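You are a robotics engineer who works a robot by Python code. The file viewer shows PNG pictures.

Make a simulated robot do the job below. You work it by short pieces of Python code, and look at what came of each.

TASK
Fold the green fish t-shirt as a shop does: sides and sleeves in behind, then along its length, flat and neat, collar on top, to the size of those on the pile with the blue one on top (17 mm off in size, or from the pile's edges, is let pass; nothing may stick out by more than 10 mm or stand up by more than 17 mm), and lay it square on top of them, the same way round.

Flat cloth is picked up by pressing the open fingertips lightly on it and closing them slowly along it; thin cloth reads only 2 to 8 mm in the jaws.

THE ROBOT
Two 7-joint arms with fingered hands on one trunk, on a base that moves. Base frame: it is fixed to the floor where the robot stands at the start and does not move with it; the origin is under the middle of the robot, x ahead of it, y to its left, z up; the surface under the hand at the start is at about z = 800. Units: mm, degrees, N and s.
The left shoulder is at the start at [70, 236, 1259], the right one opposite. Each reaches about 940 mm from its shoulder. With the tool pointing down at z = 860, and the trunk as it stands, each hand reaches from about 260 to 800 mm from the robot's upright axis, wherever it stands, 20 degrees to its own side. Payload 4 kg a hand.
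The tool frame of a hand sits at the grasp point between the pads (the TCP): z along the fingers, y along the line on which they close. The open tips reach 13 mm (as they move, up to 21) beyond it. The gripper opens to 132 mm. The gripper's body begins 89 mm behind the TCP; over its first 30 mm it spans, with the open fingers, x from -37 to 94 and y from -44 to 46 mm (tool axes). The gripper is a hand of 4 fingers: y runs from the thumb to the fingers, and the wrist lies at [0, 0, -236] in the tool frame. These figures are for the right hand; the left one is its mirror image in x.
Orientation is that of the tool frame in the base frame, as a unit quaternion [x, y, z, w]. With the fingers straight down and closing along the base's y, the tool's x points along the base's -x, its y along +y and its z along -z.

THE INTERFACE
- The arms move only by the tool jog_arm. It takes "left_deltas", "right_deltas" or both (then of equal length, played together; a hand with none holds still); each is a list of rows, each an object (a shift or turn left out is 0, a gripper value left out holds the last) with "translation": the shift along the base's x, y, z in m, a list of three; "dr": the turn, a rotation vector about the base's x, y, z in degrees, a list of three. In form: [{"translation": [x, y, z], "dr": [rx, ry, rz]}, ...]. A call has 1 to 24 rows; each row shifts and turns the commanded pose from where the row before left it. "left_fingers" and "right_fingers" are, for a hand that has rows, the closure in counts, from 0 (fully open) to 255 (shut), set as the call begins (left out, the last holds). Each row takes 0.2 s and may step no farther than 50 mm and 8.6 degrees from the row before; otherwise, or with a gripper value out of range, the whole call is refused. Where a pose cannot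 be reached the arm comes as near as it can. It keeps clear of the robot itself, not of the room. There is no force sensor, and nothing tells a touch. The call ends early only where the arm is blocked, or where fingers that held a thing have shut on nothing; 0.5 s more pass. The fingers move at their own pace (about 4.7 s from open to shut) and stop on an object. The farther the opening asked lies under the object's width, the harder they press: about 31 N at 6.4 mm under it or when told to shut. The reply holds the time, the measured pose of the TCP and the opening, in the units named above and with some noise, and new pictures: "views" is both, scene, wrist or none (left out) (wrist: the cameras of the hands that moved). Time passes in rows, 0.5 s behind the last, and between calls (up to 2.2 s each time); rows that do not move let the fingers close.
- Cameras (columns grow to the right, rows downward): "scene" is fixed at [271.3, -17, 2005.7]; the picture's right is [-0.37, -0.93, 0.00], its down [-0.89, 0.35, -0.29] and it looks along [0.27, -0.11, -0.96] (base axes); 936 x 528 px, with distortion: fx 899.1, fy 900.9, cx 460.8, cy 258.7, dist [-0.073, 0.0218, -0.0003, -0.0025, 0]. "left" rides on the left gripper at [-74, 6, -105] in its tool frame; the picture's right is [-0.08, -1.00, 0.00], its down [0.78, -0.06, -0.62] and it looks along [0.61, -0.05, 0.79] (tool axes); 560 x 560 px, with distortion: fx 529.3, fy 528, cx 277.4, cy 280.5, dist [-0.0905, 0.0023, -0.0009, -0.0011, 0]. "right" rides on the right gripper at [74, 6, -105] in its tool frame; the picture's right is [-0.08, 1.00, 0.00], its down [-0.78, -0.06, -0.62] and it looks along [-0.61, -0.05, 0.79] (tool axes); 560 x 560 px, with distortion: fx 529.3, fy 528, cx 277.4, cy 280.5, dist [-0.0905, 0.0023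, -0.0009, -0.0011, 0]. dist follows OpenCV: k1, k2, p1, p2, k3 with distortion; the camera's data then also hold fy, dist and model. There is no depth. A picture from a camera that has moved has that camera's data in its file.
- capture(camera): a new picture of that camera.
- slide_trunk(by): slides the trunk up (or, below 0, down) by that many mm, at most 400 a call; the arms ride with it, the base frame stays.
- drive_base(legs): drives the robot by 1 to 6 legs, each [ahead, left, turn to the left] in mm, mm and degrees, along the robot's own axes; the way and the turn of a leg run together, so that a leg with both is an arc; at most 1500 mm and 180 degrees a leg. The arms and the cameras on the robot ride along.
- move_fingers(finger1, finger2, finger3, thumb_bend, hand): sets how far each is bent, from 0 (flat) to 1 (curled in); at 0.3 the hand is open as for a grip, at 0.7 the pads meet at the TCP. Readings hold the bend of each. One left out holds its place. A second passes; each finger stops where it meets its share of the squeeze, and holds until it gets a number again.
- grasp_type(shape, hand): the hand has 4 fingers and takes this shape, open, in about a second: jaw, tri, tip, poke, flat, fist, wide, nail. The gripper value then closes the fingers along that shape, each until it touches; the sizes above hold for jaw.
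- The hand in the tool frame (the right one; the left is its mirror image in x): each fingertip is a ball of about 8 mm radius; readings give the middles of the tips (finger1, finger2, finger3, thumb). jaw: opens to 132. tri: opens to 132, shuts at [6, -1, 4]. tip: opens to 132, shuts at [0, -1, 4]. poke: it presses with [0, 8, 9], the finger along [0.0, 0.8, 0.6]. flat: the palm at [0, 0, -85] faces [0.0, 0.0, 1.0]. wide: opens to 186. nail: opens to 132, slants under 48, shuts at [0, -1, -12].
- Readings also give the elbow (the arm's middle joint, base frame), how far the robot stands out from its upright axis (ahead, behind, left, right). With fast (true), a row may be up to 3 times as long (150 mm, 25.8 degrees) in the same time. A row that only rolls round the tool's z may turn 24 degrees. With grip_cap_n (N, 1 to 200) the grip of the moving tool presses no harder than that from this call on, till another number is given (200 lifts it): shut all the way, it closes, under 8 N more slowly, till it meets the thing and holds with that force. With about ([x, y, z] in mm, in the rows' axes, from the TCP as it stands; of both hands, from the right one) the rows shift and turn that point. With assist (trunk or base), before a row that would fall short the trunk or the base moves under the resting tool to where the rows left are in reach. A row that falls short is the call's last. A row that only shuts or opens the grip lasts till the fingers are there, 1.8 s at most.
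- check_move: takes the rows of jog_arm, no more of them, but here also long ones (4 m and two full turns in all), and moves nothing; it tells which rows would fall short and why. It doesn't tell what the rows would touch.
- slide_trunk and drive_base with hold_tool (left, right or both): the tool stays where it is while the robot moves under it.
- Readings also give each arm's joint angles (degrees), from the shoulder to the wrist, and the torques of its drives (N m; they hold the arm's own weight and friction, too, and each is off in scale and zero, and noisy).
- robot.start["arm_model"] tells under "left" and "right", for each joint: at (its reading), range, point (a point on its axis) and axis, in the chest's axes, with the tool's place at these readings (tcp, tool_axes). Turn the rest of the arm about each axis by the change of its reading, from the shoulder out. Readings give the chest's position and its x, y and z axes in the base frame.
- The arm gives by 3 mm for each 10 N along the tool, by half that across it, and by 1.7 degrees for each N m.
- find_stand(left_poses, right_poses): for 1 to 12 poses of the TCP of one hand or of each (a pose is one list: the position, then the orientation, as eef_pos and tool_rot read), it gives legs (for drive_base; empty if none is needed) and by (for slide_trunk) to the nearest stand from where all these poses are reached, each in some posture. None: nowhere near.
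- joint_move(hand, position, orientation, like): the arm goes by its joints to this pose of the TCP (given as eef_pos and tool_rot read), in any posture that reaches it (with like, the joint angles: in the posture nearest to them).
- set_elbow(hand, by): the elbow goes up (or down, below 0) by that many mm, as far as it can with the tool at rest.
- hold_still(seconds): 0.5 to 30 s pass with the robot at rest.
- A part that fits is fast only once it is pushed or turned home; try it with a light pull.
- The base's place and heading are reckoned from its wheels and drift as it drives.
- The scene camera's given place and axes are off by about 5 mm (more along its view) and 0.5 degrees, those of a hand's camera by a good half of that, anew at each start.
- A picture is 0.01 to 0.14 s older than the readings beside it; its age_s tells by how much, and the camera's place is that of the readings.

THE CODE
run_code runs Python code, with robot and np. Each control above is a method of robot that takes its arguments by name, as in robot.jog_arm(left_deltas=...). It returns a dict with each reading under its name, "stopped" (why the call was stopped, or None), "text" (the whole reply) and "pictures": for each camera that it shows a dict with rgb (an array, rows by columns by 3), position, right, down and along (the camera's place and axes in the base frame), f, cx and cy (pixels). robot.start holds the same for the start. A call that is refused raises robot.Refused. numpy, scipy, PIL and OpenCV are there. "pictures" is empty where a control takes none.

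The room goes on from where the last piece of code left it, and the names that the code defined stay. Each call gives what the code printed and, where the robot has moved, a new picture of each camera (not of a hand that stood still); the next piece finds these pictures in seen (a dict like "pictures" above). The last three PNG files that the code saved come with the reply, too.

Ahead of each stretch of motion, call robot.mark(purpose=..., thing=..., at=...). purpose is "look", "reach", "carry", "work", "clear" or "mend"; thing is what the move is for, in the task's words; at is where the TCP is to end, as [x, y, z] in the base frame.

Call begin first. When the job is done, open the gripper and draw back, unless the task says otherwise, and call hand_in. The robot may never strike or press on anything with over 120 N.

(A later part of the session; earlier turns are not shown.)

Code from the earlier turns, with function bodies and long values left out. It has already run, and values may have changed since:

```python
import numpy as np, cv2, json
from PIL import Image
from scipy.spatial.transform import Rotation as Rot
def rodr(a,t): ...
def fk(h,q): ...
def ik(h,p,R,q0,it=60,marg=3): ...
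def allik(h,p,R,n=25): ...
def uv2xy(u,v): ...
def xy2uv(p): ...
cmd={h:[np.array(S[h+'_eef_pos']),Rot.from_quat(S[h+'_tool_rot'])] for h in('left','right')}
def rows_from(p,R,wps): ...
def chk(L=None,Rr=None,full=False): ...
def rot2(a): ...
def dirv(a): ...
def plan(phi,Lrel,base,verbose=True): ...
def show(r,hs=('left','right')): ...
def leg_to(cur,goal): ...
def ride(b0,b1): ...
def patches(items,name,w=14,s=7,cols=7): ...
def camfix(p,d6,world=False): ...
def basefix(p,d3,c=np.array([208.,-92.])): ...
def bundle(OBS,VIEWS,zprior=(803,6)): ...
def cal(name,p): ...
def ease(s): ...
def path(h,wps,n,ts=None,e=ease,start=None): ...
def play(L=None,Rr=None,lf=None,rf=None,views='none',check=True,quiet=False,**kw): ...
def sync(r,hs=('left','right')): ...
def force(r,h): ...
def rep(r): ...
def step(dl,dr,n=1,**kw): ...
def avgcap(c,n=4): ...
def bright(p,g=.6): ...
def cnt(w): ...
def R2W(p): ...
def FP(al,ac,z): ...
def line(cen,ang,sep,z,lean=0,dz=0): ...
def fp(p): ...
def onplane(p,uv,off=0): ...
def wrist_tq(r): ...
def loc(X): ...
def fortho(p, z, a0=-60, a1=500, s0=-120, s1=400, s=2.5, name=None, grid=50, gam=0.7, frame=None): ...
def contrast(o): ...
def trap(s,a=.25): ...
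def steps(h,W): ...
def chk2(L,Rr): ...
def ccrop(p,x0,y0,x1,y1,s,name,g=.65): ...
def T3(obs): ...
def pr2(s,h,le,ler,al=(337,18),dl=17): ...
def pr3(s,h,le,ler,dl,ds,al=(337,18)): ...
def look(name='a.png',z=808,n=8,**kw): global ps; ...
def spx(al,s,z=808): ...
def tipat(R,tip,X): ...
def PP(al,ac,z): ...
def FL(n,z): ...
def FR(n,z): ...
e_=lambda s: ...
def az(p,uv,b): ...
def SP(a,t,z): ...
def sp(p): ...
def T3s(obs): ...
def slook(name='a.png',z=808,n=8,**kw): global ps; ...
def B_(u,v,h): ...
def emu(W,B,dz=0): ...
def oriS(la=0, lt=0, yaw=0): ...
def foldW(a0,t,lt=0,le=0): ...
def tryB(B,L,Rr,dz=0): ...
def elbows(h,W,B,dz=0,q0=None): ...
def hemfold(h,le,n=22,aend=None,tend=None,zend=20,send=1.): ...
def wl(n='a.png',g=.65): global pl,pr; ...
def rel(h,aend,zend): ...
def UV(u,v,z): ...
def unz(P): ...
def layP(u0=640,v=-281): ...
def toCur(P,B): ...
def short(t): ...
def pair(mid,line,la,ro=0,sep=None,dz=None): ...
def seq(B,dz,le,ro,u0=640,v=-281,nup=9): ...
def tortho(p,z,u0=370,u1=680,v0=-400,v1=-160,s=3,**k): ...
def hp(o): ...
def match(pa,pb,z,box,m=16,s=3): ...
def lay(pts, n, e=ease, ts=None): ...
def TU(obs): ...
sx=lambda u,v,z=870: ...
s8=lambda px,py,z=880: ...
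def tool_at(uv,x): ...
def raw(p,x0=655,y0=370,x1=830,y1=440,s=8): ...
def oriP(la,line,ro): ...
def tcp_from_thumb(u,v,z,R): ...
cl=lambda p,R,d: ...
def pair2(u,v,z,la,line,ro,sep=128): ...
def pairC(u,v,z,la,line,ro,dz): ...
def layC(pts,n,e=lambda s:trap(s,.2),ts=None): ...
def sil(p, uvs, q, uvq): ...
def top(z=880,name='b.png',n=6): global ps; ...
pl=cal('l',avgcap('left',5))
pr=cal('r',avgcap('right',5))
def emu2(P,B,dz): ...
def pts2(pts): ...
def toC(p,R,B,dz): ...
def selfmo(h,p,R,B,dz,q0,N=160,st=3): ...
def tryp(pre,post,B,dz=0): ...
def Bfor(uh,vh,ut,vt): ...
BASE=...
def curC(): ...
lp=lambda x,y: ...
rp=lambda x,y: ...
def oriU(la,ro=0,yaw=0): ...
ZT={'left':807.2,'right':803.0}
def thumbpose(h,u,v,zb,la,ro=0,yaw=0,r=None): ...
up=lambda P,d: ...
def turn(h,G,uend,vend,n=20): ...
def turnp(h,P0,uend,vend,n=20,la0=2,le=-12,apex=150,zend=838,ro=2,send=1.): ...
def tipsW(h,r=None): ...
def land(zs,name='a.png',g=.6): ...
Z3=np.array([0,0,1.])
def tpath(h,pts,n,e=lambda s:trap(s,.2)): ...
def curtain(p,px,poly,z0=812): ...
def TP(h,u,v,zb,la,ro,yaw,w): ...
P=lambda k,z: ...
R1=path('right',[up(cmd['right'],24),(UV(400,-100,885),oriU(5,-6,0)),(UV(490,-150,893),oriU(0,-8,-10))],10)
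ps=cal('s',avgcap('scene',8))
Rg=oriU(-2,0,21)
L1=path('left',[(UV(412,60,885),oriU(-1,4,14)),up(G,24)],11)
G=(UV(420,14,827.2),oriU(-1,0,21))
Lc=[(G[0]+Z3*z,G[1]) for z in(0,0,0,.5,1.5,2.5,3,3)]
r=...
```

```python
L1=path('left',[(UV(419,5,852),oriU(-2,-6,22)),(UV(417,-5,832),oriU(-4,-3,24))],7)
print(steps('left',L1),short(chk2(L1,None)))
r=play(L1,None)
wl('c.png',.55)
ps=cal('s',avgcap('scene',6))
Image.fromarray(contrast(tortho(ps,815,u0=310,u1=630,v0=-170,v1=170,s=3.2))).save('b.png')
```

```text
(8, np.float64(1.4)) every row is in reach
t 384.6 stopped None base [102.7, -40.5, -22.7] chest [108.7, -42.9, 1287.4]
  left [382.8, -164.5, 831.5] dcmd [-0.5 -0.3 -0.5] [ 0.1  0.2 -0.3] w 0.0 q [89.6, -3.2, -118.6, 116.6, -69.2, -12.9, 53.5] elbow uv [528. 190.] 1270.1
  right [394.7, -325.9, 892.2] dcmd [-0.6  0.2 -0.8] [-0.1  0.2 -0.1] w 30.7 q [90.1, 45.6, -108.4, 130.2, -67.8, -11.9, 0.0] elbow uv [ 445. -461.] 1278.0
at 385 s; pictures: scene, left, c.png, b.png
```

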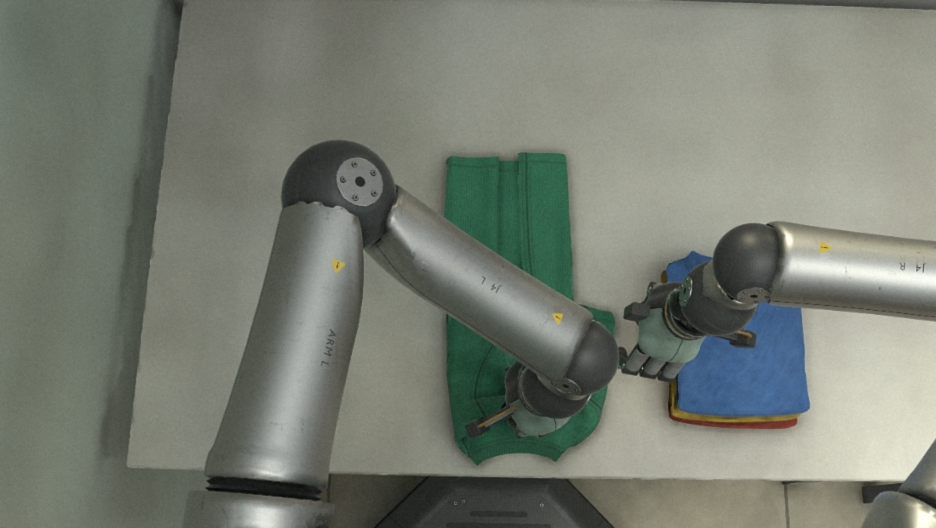

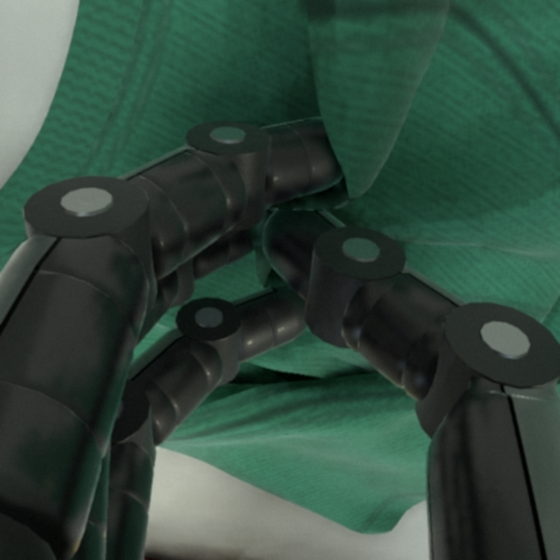

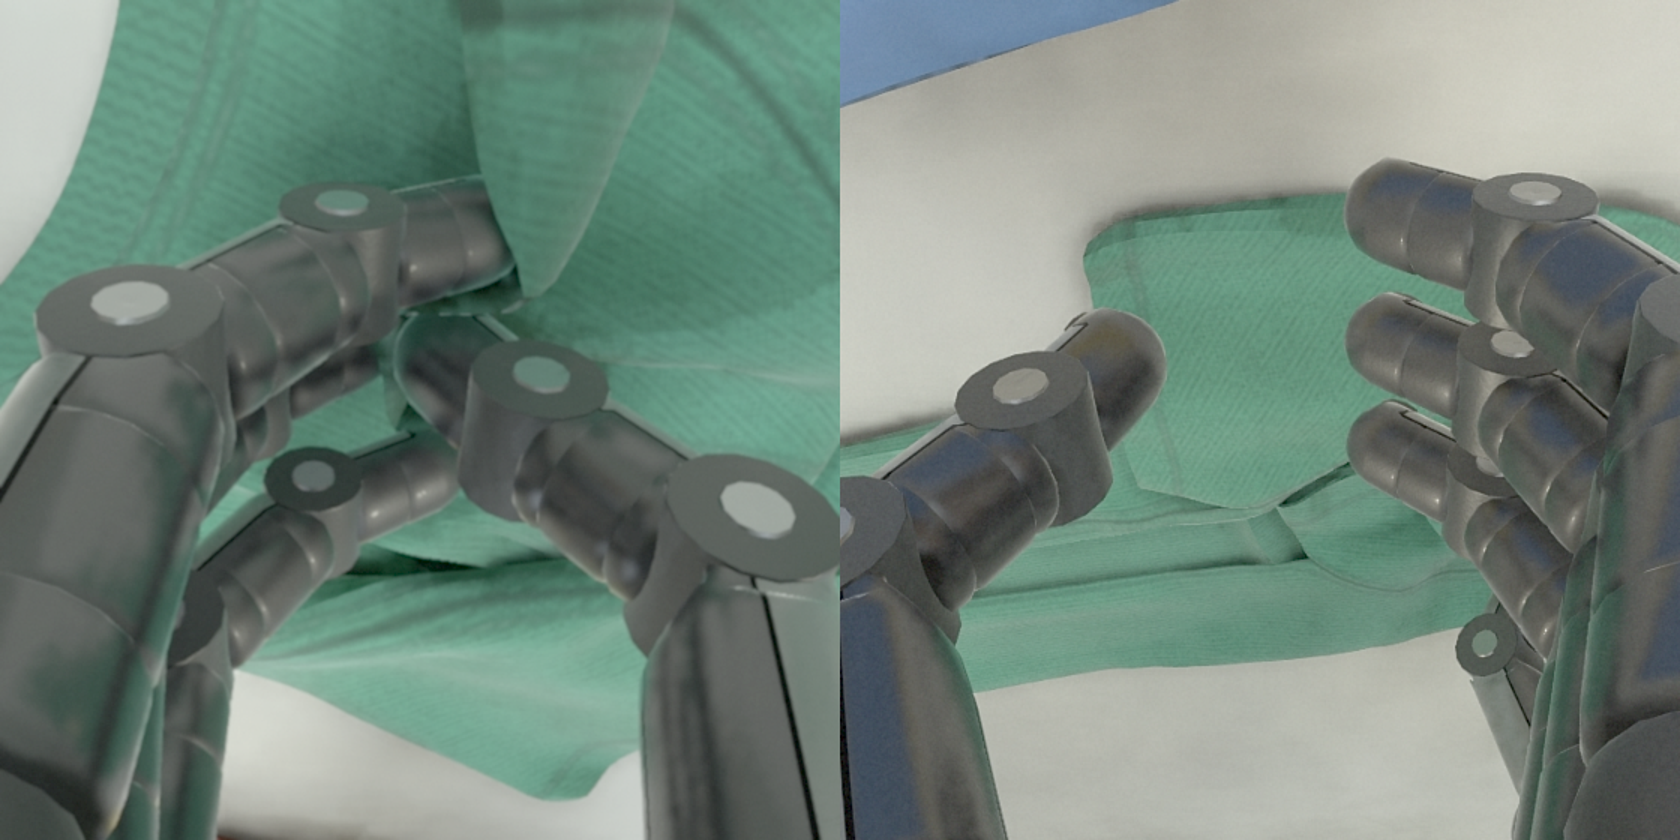

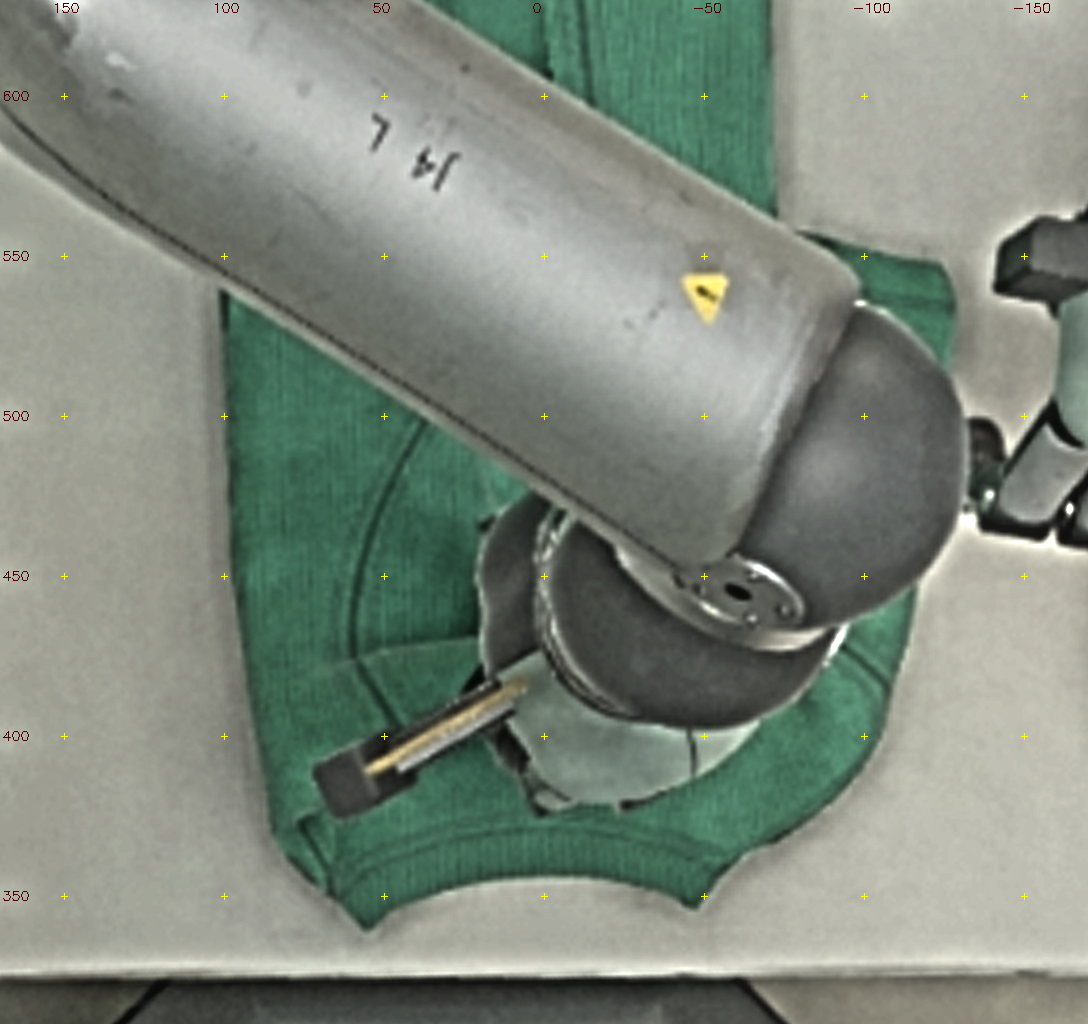

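```python
p0=cmd['left'][0];R0=cmd['left'][1];dn=-np.r_[dirv(24-22.5),0]
L1=path('left',[(p0+dn*1,R0),(p0+dn*5+Z3*4,R0),(p0+dn*12+Z3*22,R0),(UV(430,40,885),oriU(0,0,16)),(UV(560,160,890),oriU(0,6,2))],17,ts=[0,.12,.24,.4,.62,1],e=lambda s:s*(1.25-.25*s**4) if False else s)
GR=TP('right',560,-111,.3,4,-7,-11,32)
R1=path('right',[(UV(525,-125,880),oriU(3,-7,-11)),up(GR,28)],17,e=lambda s:ease(np.clip((s-.4)/.6,0,1)))
flip=[(520,-97,848,3,-6,-18),(485,-62,878,0,-3,-45),(462,-10,885,-3,0,-78),(448,28,866,-7,0,-98),(445,42,843,-10,0,-105),(452,66,865,-8,0,-105)]
FR=[(UV(u,v,z),oriU(la,ro,yw)) for u,v,z,la,ro,yw in flip]
print(steps('left',L1),steps('right',R1),short(chk2(L1+[L1[-1]]*7,R1+[GR]+FR)),[e[0] for e in elbows('left',L1[4::4],BASE,30)])
```

```text
(35, np.float64(32.9)) (13, np.float64(28.8)) every row is in reach [[525.0, 183.0], [528.0, 221.0], [520.0, 313.0], [497.0, 383.0]]
at 385 s; pictures: scene
```

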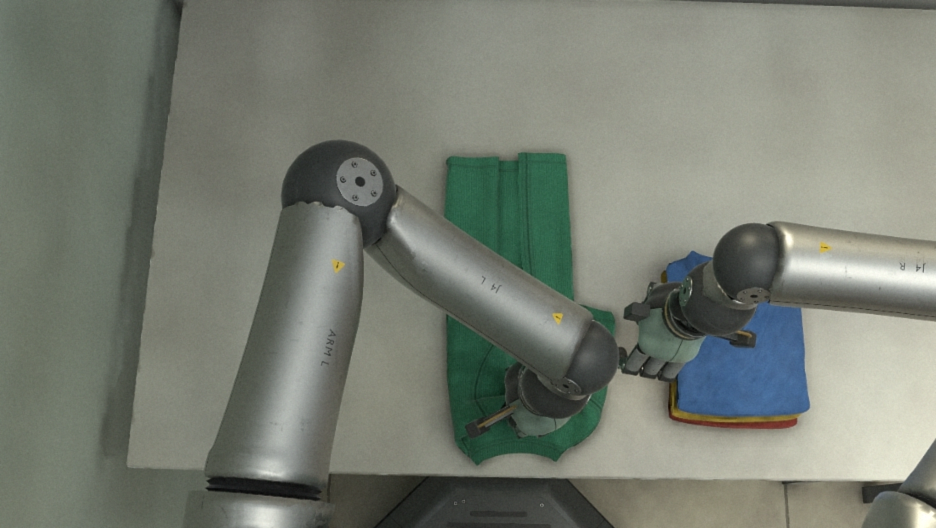

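```python
R0=Rot.from_quat([0,1,0,0])
print(np.degrees((oriU(-4,-3,24)*cmd['left'][1].inv()).magnitude()),np.degrees((oriU(0,-8,-10)*cmd['right'][1].inv()).magnitude()))
pa=cmd['left'][0];Ra=cmd['left'][1];dn=-np.r_[dirv(24-22.5),0]
L1=path('left',[(pa+dn*1,Ra),(pa+dn*5+Z3*4,Ra),(pa+dn*12+Z3*22,Ra),(UV(430,40,885),oriU(0,0,16)),(UV(560,160,890),oriU(0,6,2))],18,ts=[0,.12,.24,.4,.62,1],e=lambda s:np.where(s<.8,s/.9,1-(1-s)**2/.36))
GR=TP('right',560,-111,.3,4,-7,-11,32)
R1=path('right',[(UV(525,-125,880),oriU(3,-7,-11)),up(GR,28)],18,e=lambda s:ease(np.clip((s-.4)/.6,0,1)))
FR=[(UV(u,v,z),oriU(la,ro,yw)) for u,v,z,la,ro,yw in flip]
t=short(chk2(L1[1:]+[L1[-1]]*7,R1[1:]+[GR]+FR))
print(steps('left',L1),steps('right',R1),t,[e[0] for e in elbows('left',L1[5::4],BASE,30)])
```

```text
1.909212642344094e-14 2.2495407864482225e-15
(32, np.float64(3.4)) (11, np.float64(0.8)) every row is in reach [[524.0, 180.0], [527.0, 272.0], [495.0, 391.0], [467.0, 440.0]]
at 385 s; pictures: scene
```

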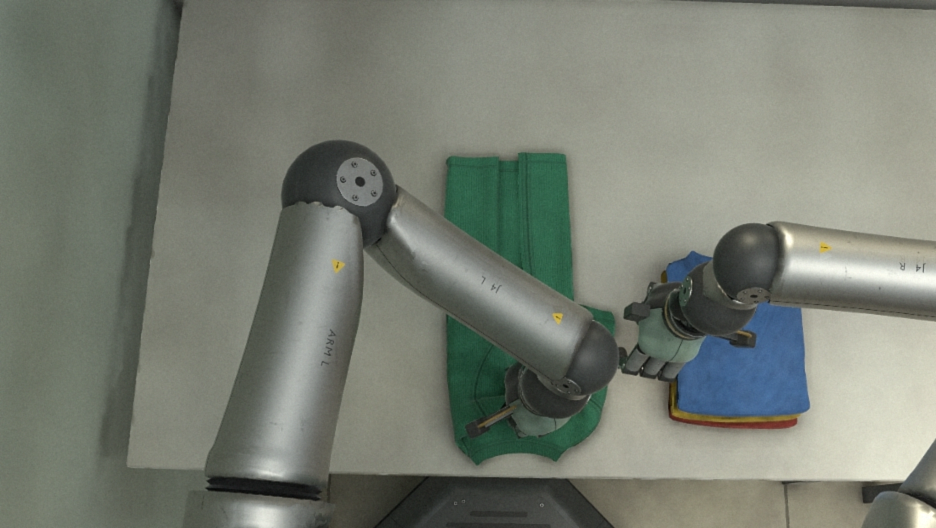

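```python
robot.mark(purpose='reach',thing='green fish t-shirt',at=GR[0].tolist())
r=play(L1,R1,lf=cnt(26),rf=cnt(33))
wl('c.png',.55);land({'left':(815,),'right':(809,803)})
ps=cal('s',avgcap('scene',6))
Image.fromarray(contrast(tortho(ps,815,u0=310,u1=630,v0=-170,v1=170,s=3.2))).save('b.png')
```

```text
t 390.0 stopped None base [102.7, -40.5, -22.7] chest [110.0, -41.5, 1286.9]
  left [579.6, -65.9, 889.3] dcmd [ 1.   0.6 -0.7] [ 0.   0.2 -0.2] w 27.2 q [101.1, 38.4, -121.4, 117.0, -58.5, -1.7, -11.4] elbow uv [471. 432.] 1326.9
  right [454.3, -302.7, 844.8] dcmd [ 0.8  0.8 -0.3] [-0.1 -0.1  0.2] w 33.9 q [84.5, 34.7, -108.2, 112.5, -64.8, -7.9, -5.2] elbow uv [ 481. -407.] 1249.1
at 390 s; pictures: scene, right, left, c.png, a.png, b.png
```

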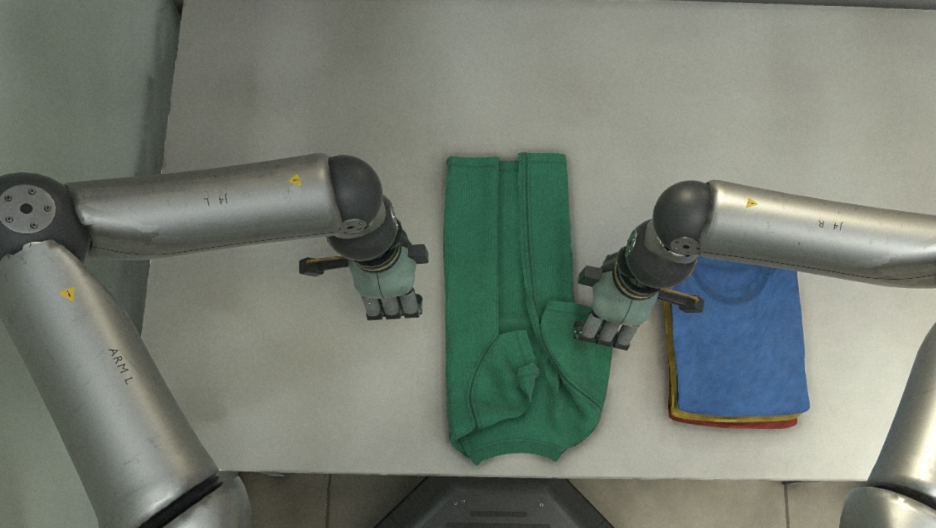

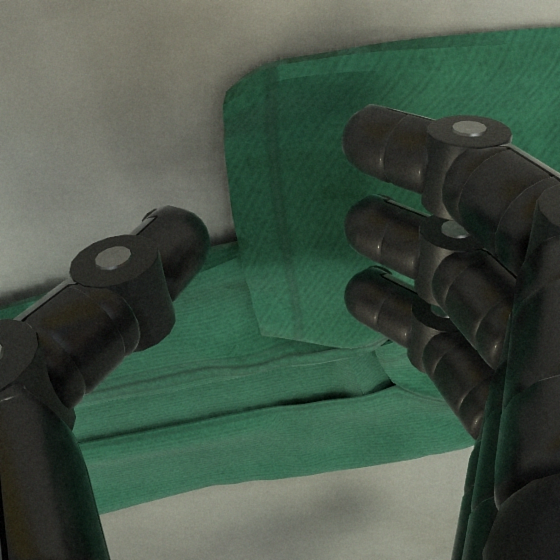

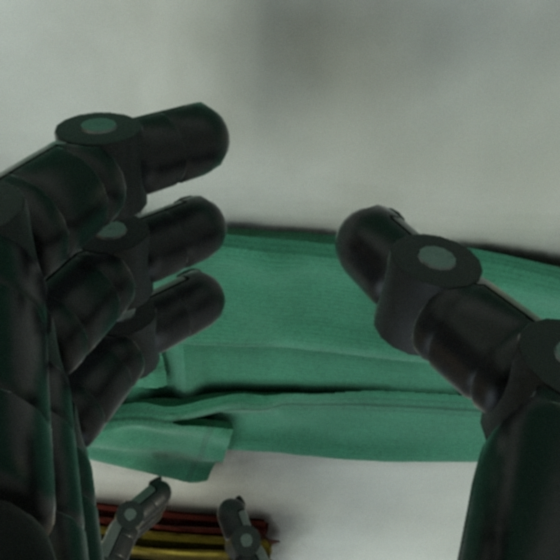

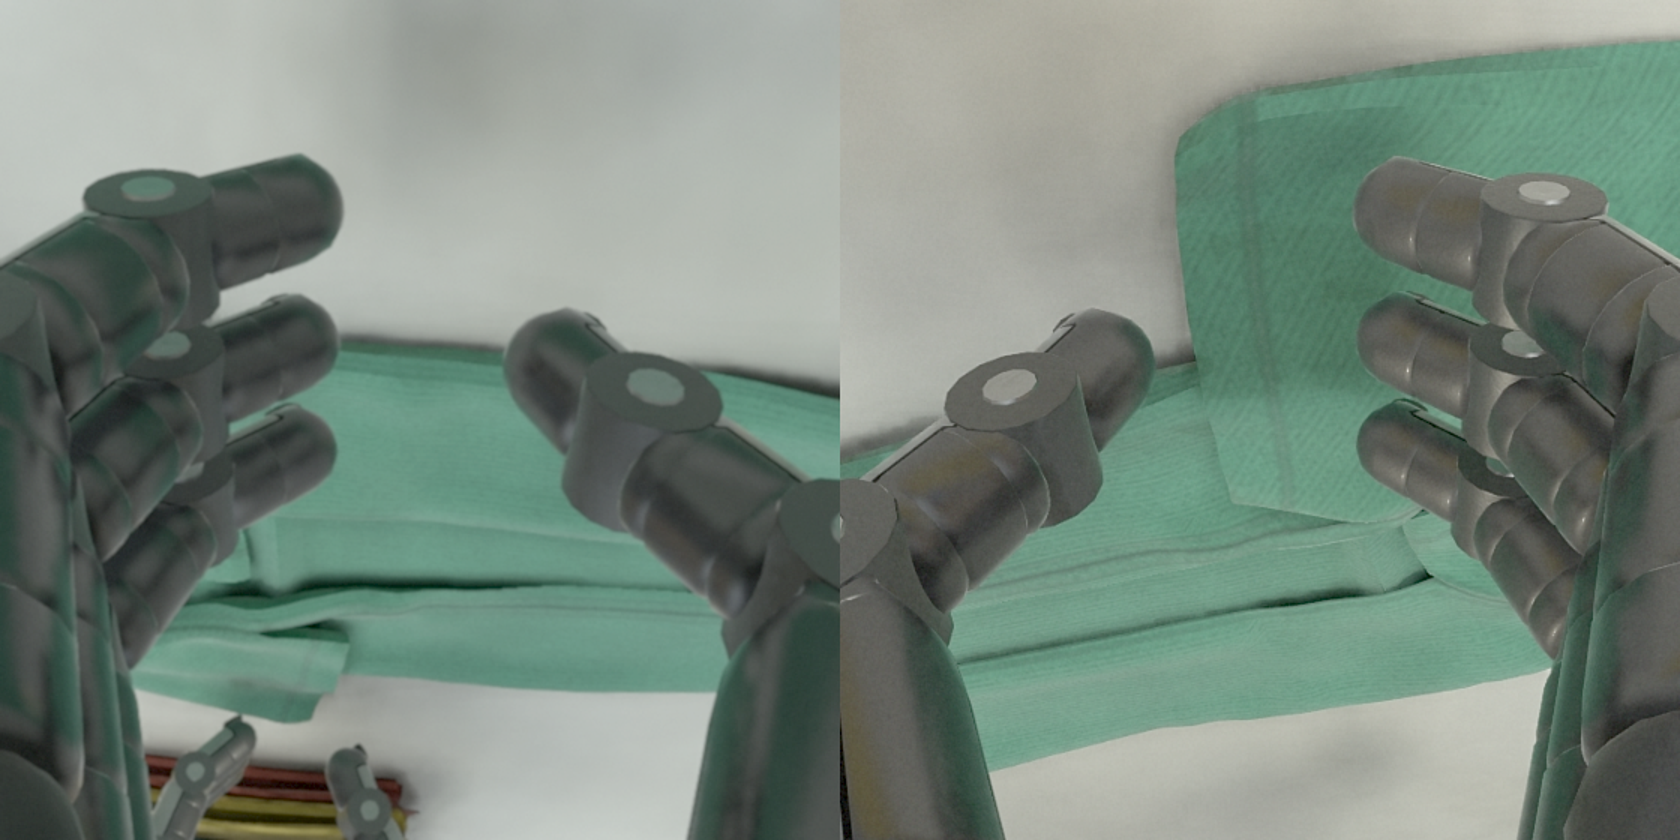

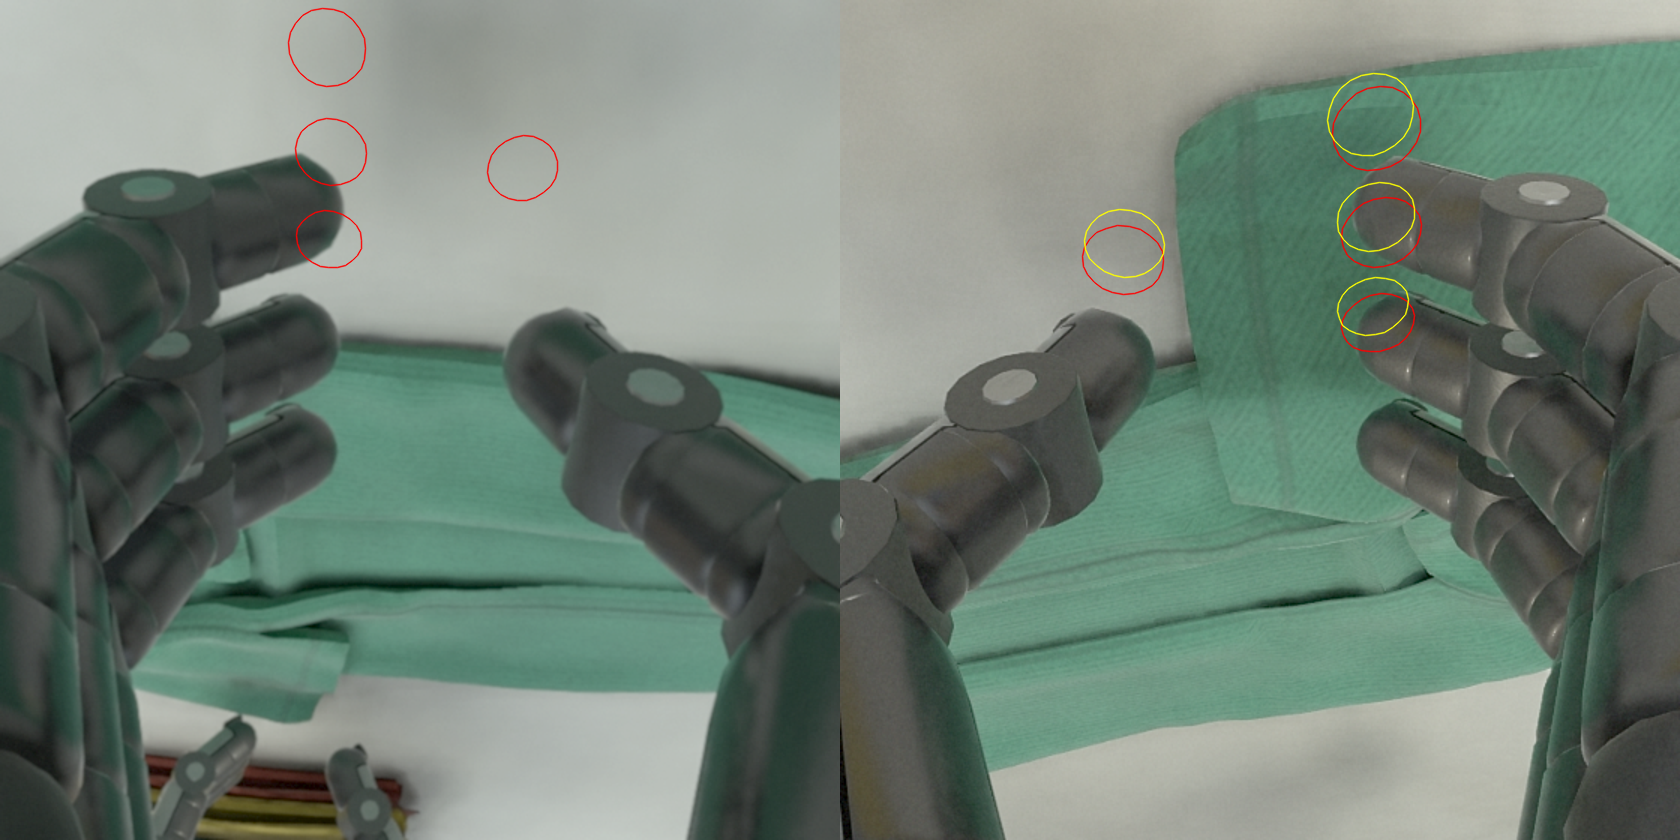

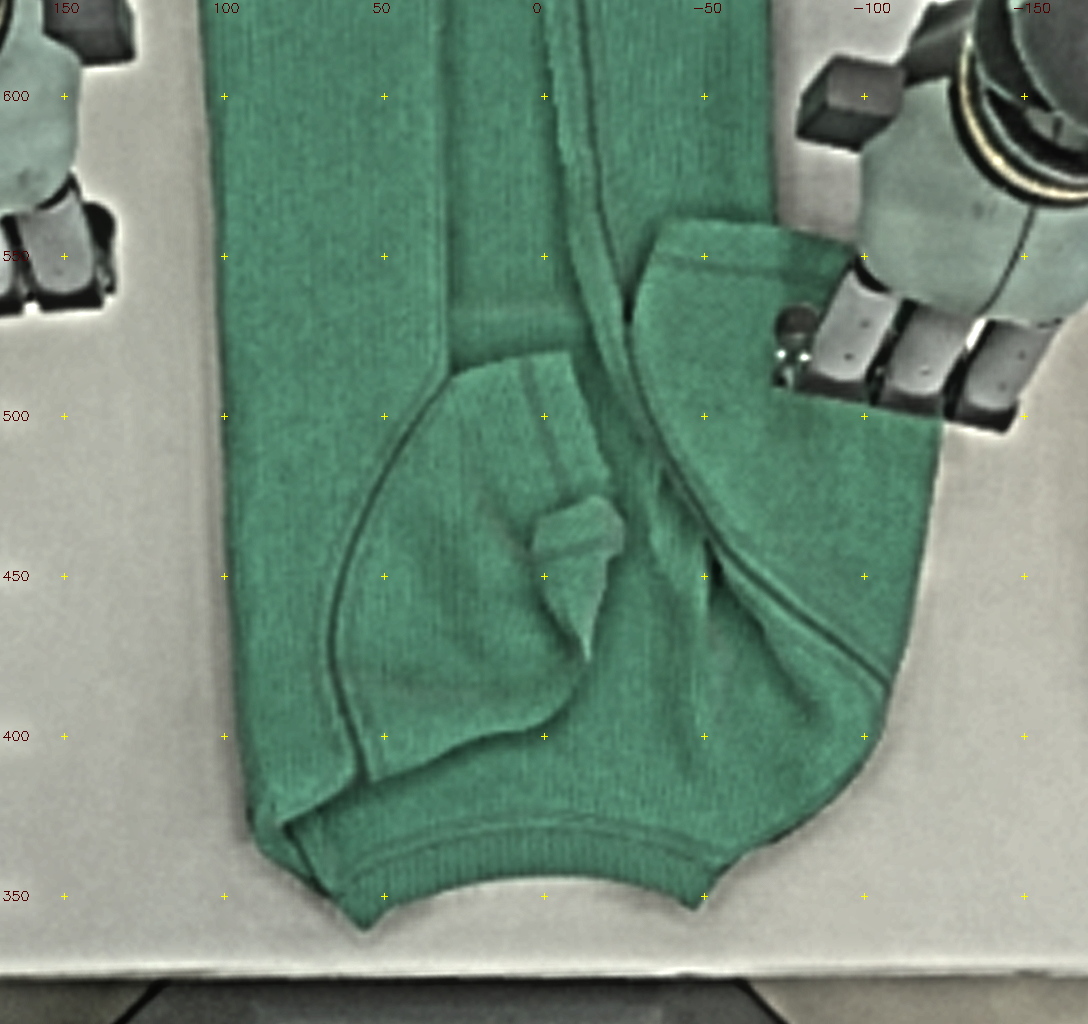

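```python
PS7=ps
Image.fromarray(contrast(tortho(ps,822,u0=390,u1=520,v0=-70,v1=60,s=7))).save('b.png')
Rs=oriU(12,0,58)
L1=path('left',[(UV(492,50,868),Rs)],13,e=lambda s:trap(s,.25))
sw=[(UV(486,42,840),Rs),(UV(455,-8,840),Rs),(UV(440,-25,842),Rs)]
print(steps('left',L1),short(chk2(L1+sw,None)))
robot.mark(purpose='mend',thing='green fish t-shirt',at=sw[-1][0].tolist())
r=play(L1,None)
wl('c.png',.55)
```

```text
(13, np.float64(5.8)) every row is in reach
t 393.0 stopped None base [102.7, -40.5, -22.7] chest [109.5, -41.7, 1290.1]
  left [473.3, -142.5, 867.8] dcmd [-0.4 -0.4 -0.2] [ 0.1 -0.2  0.2] w 27.2 q [89.6, 26.5, -112.0, 116.7, -60.5, -3.4, 57.1] elbow uv [507. 366.] 1276.0
  right [453.7, -303.1, 845.1] dcmd [0.2 0.4 0. ] [-0.1 -0.1  0.2] w 33.9 q [84.3, 34.7, -108.4, 112.3, -64.6, -8.1, -5.5] elbow uv [ 481. -407.] 1250.1
at 393 s; pictures: scene, left, b.png, c.png
```

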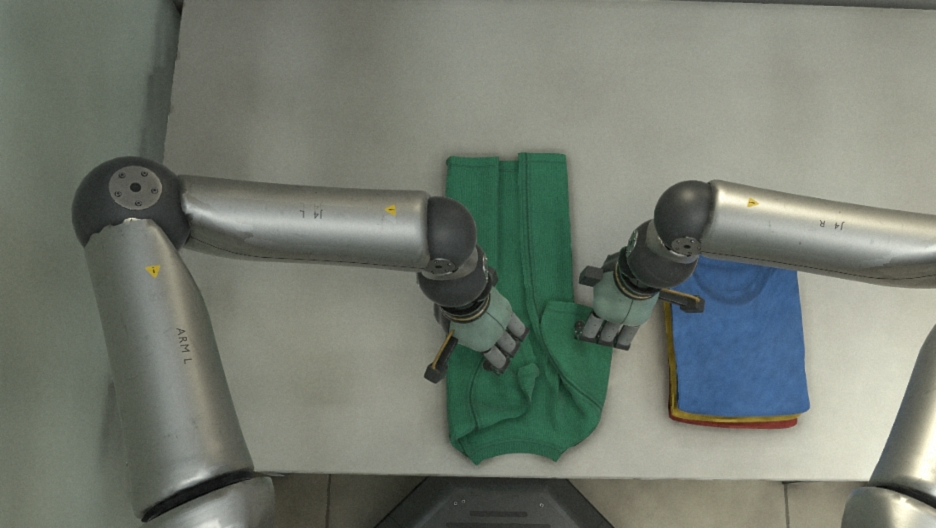

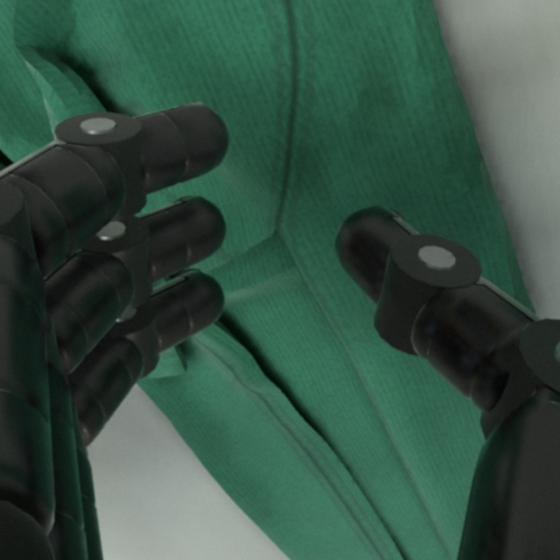

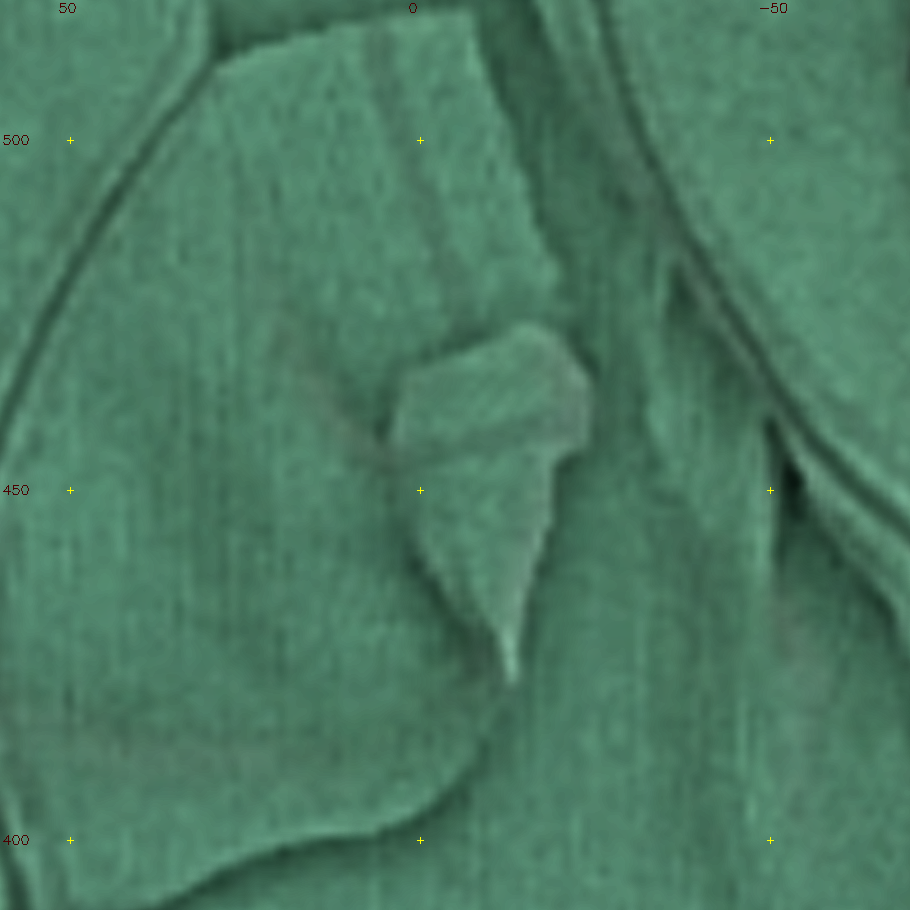

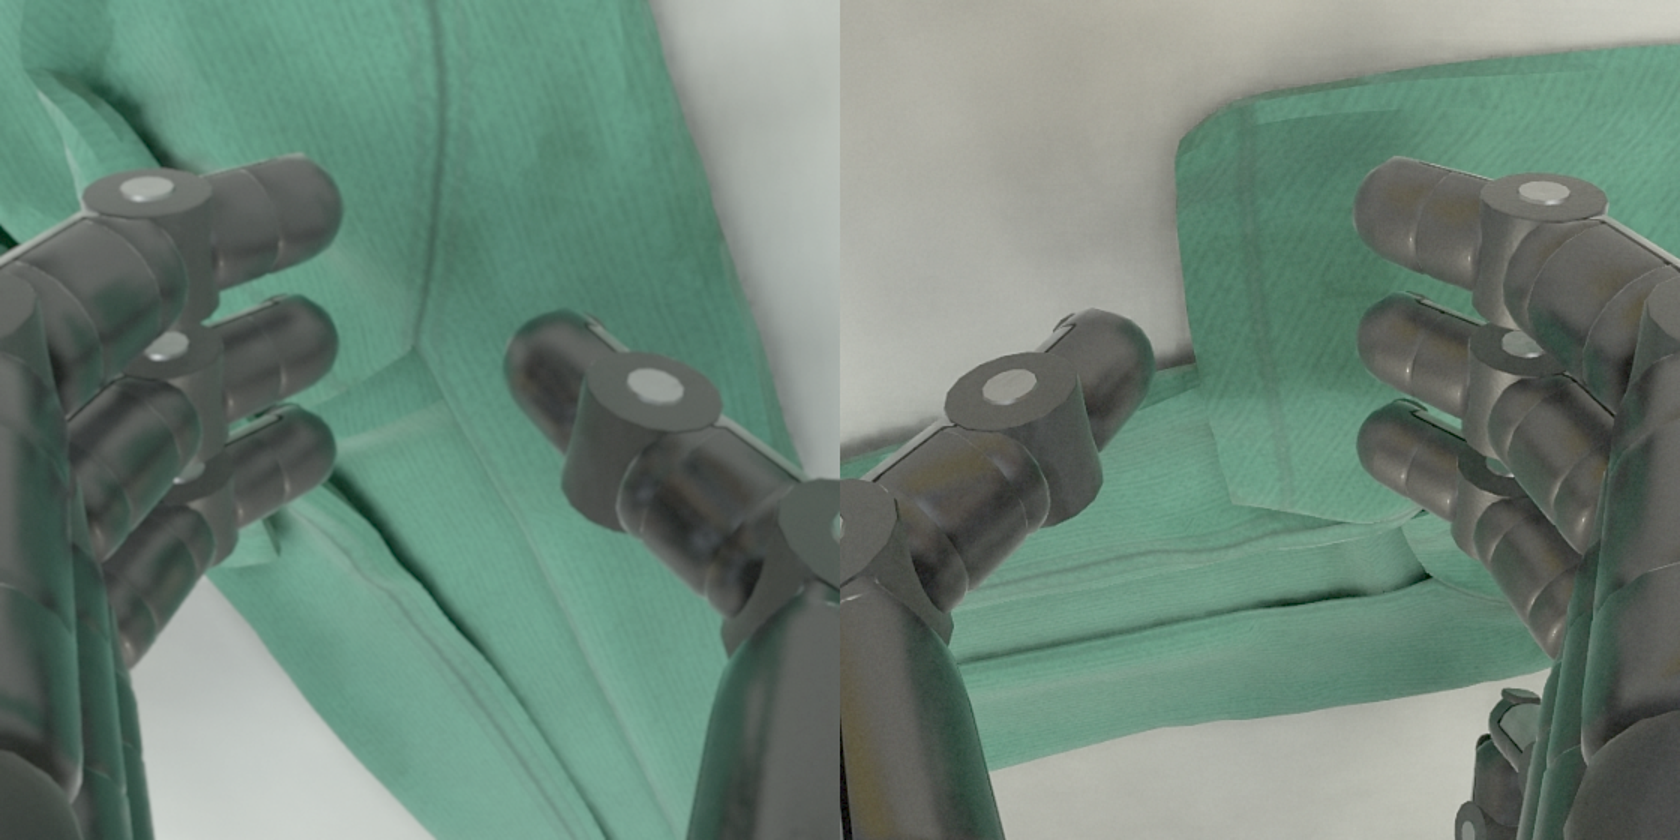

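```python
Rs=oriU(-4,0,70)
L1=path('left',[(UV(474,46,842),Rs),(UV(468,34,833),Rs),(UV(444,-20,832),Rs),(UV(438,-28,846),Rs),(UV(442,-20,880),oriU(0,0,66))],20,ts=[0,.2,.32,.72,.84,1],e=lambda s:trap(s,.12))
t=short(chk2(L1,None));print(steps('left',L1),t)
if t.startswith('every'):
    r=play(L1,None,quiet=True)
    L2=path('left',[(UV(490,70,900),oriU(0,3,36)),(UV(570,165,890),oriU(0,6,2))],12,e=lambda s:trap(s,.2))
    print(steps('left',L2));r=play(L2,None)
    ps=cal('s',avgcap('scene',6))
    Image.fromarray(contrast(tortho(ps,815,u0=310,u1=630,v0=-170,v1=170,s=3.2))).save('b.png')
```

```text
(12, np.float64(7.0)) every row is in reach
(24, np.float64(6.9))
t 400.8 stopped None base [102.7, -40.5, -22.7] chest [110.0, -41.6, 1288.5]
  left [589.0, -66.4, 889.4] dcmd [-0.8 -0.7 -0.6] [0.1 0.1 0.2] w 27.2 q [102.6, 37.5, -123.6, 115.4, -56.7, -0.4, -11.9] elbow uv [473. 429.] 1335.0
  right [454.0, -302.9, 845.1] dcmd [0.5 0.6 0. ] [-0.1 -0.1  0.2] w 33.9 q [84.4, 34.8, -108.3, 112.4, -64.7, -8.0, -5.3] elbow uv [ 481. -407.] 1250.0
at 401 s; pictures: scene, left, b.png
```

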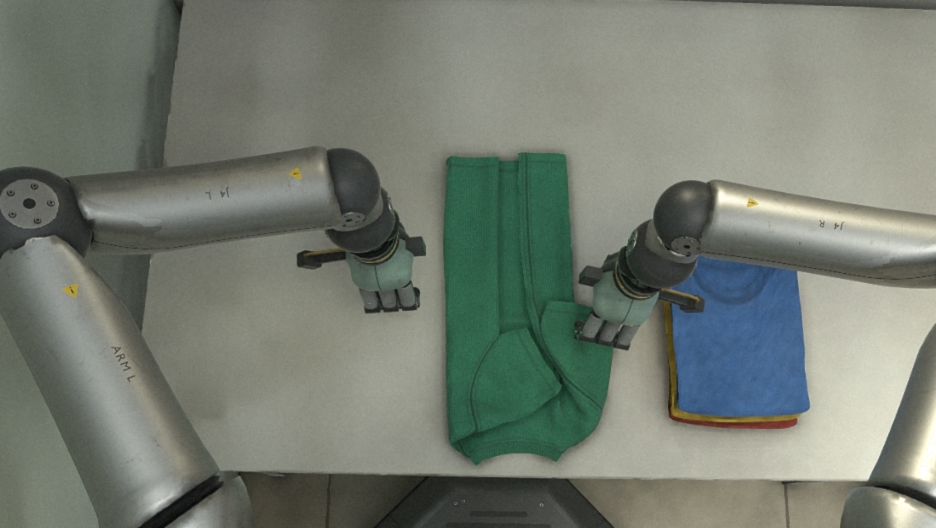

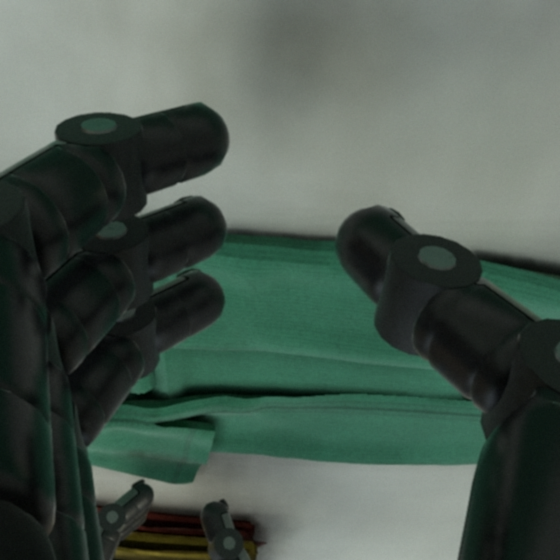

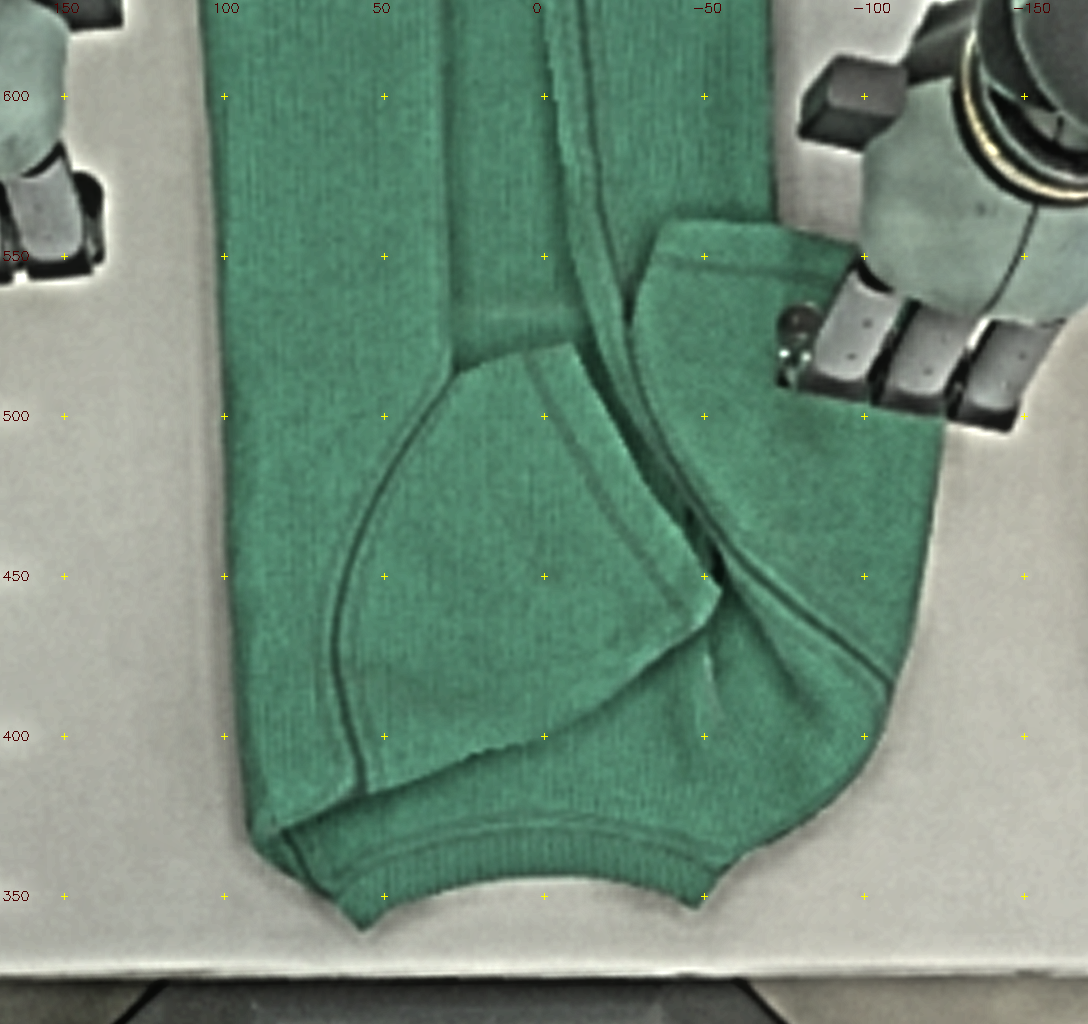

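```python
robot.mark(purpose='reach',thing='green fish t-shirt',at=GR[0].tolist())
GR=TP('right',560,-110.5,.3,5,-7,-11,33)
r=play(None,path('right',[GR],6),quiet=True);rep(r)
print([(xy2uv(T).round(1).tolist(),round(T[2]-8-ZT['right'],1)) for T in tipsW('right')])
wl('c.png',.55)
```

```text
l cmd 890.0 dz -0.5 tipz 4.1 w 27.2 tq [18.92 -0.16  8.05  0.61  0.22] | r cmd 817.6 dz -0.1 tipz 4.3 w 33.9 tq [15.04  2.11  8.68 -0.05  0.64] |
[([508.4, -122.6], np.float64(0.9)), ([510.6, -100.8], np.float64(3.5)), ([514.6, -78.3], np.float64(7.1)), ([561.2, -109.4], np.float64(1.7))]
at 402 s; pictures: scene, right, c.png
```

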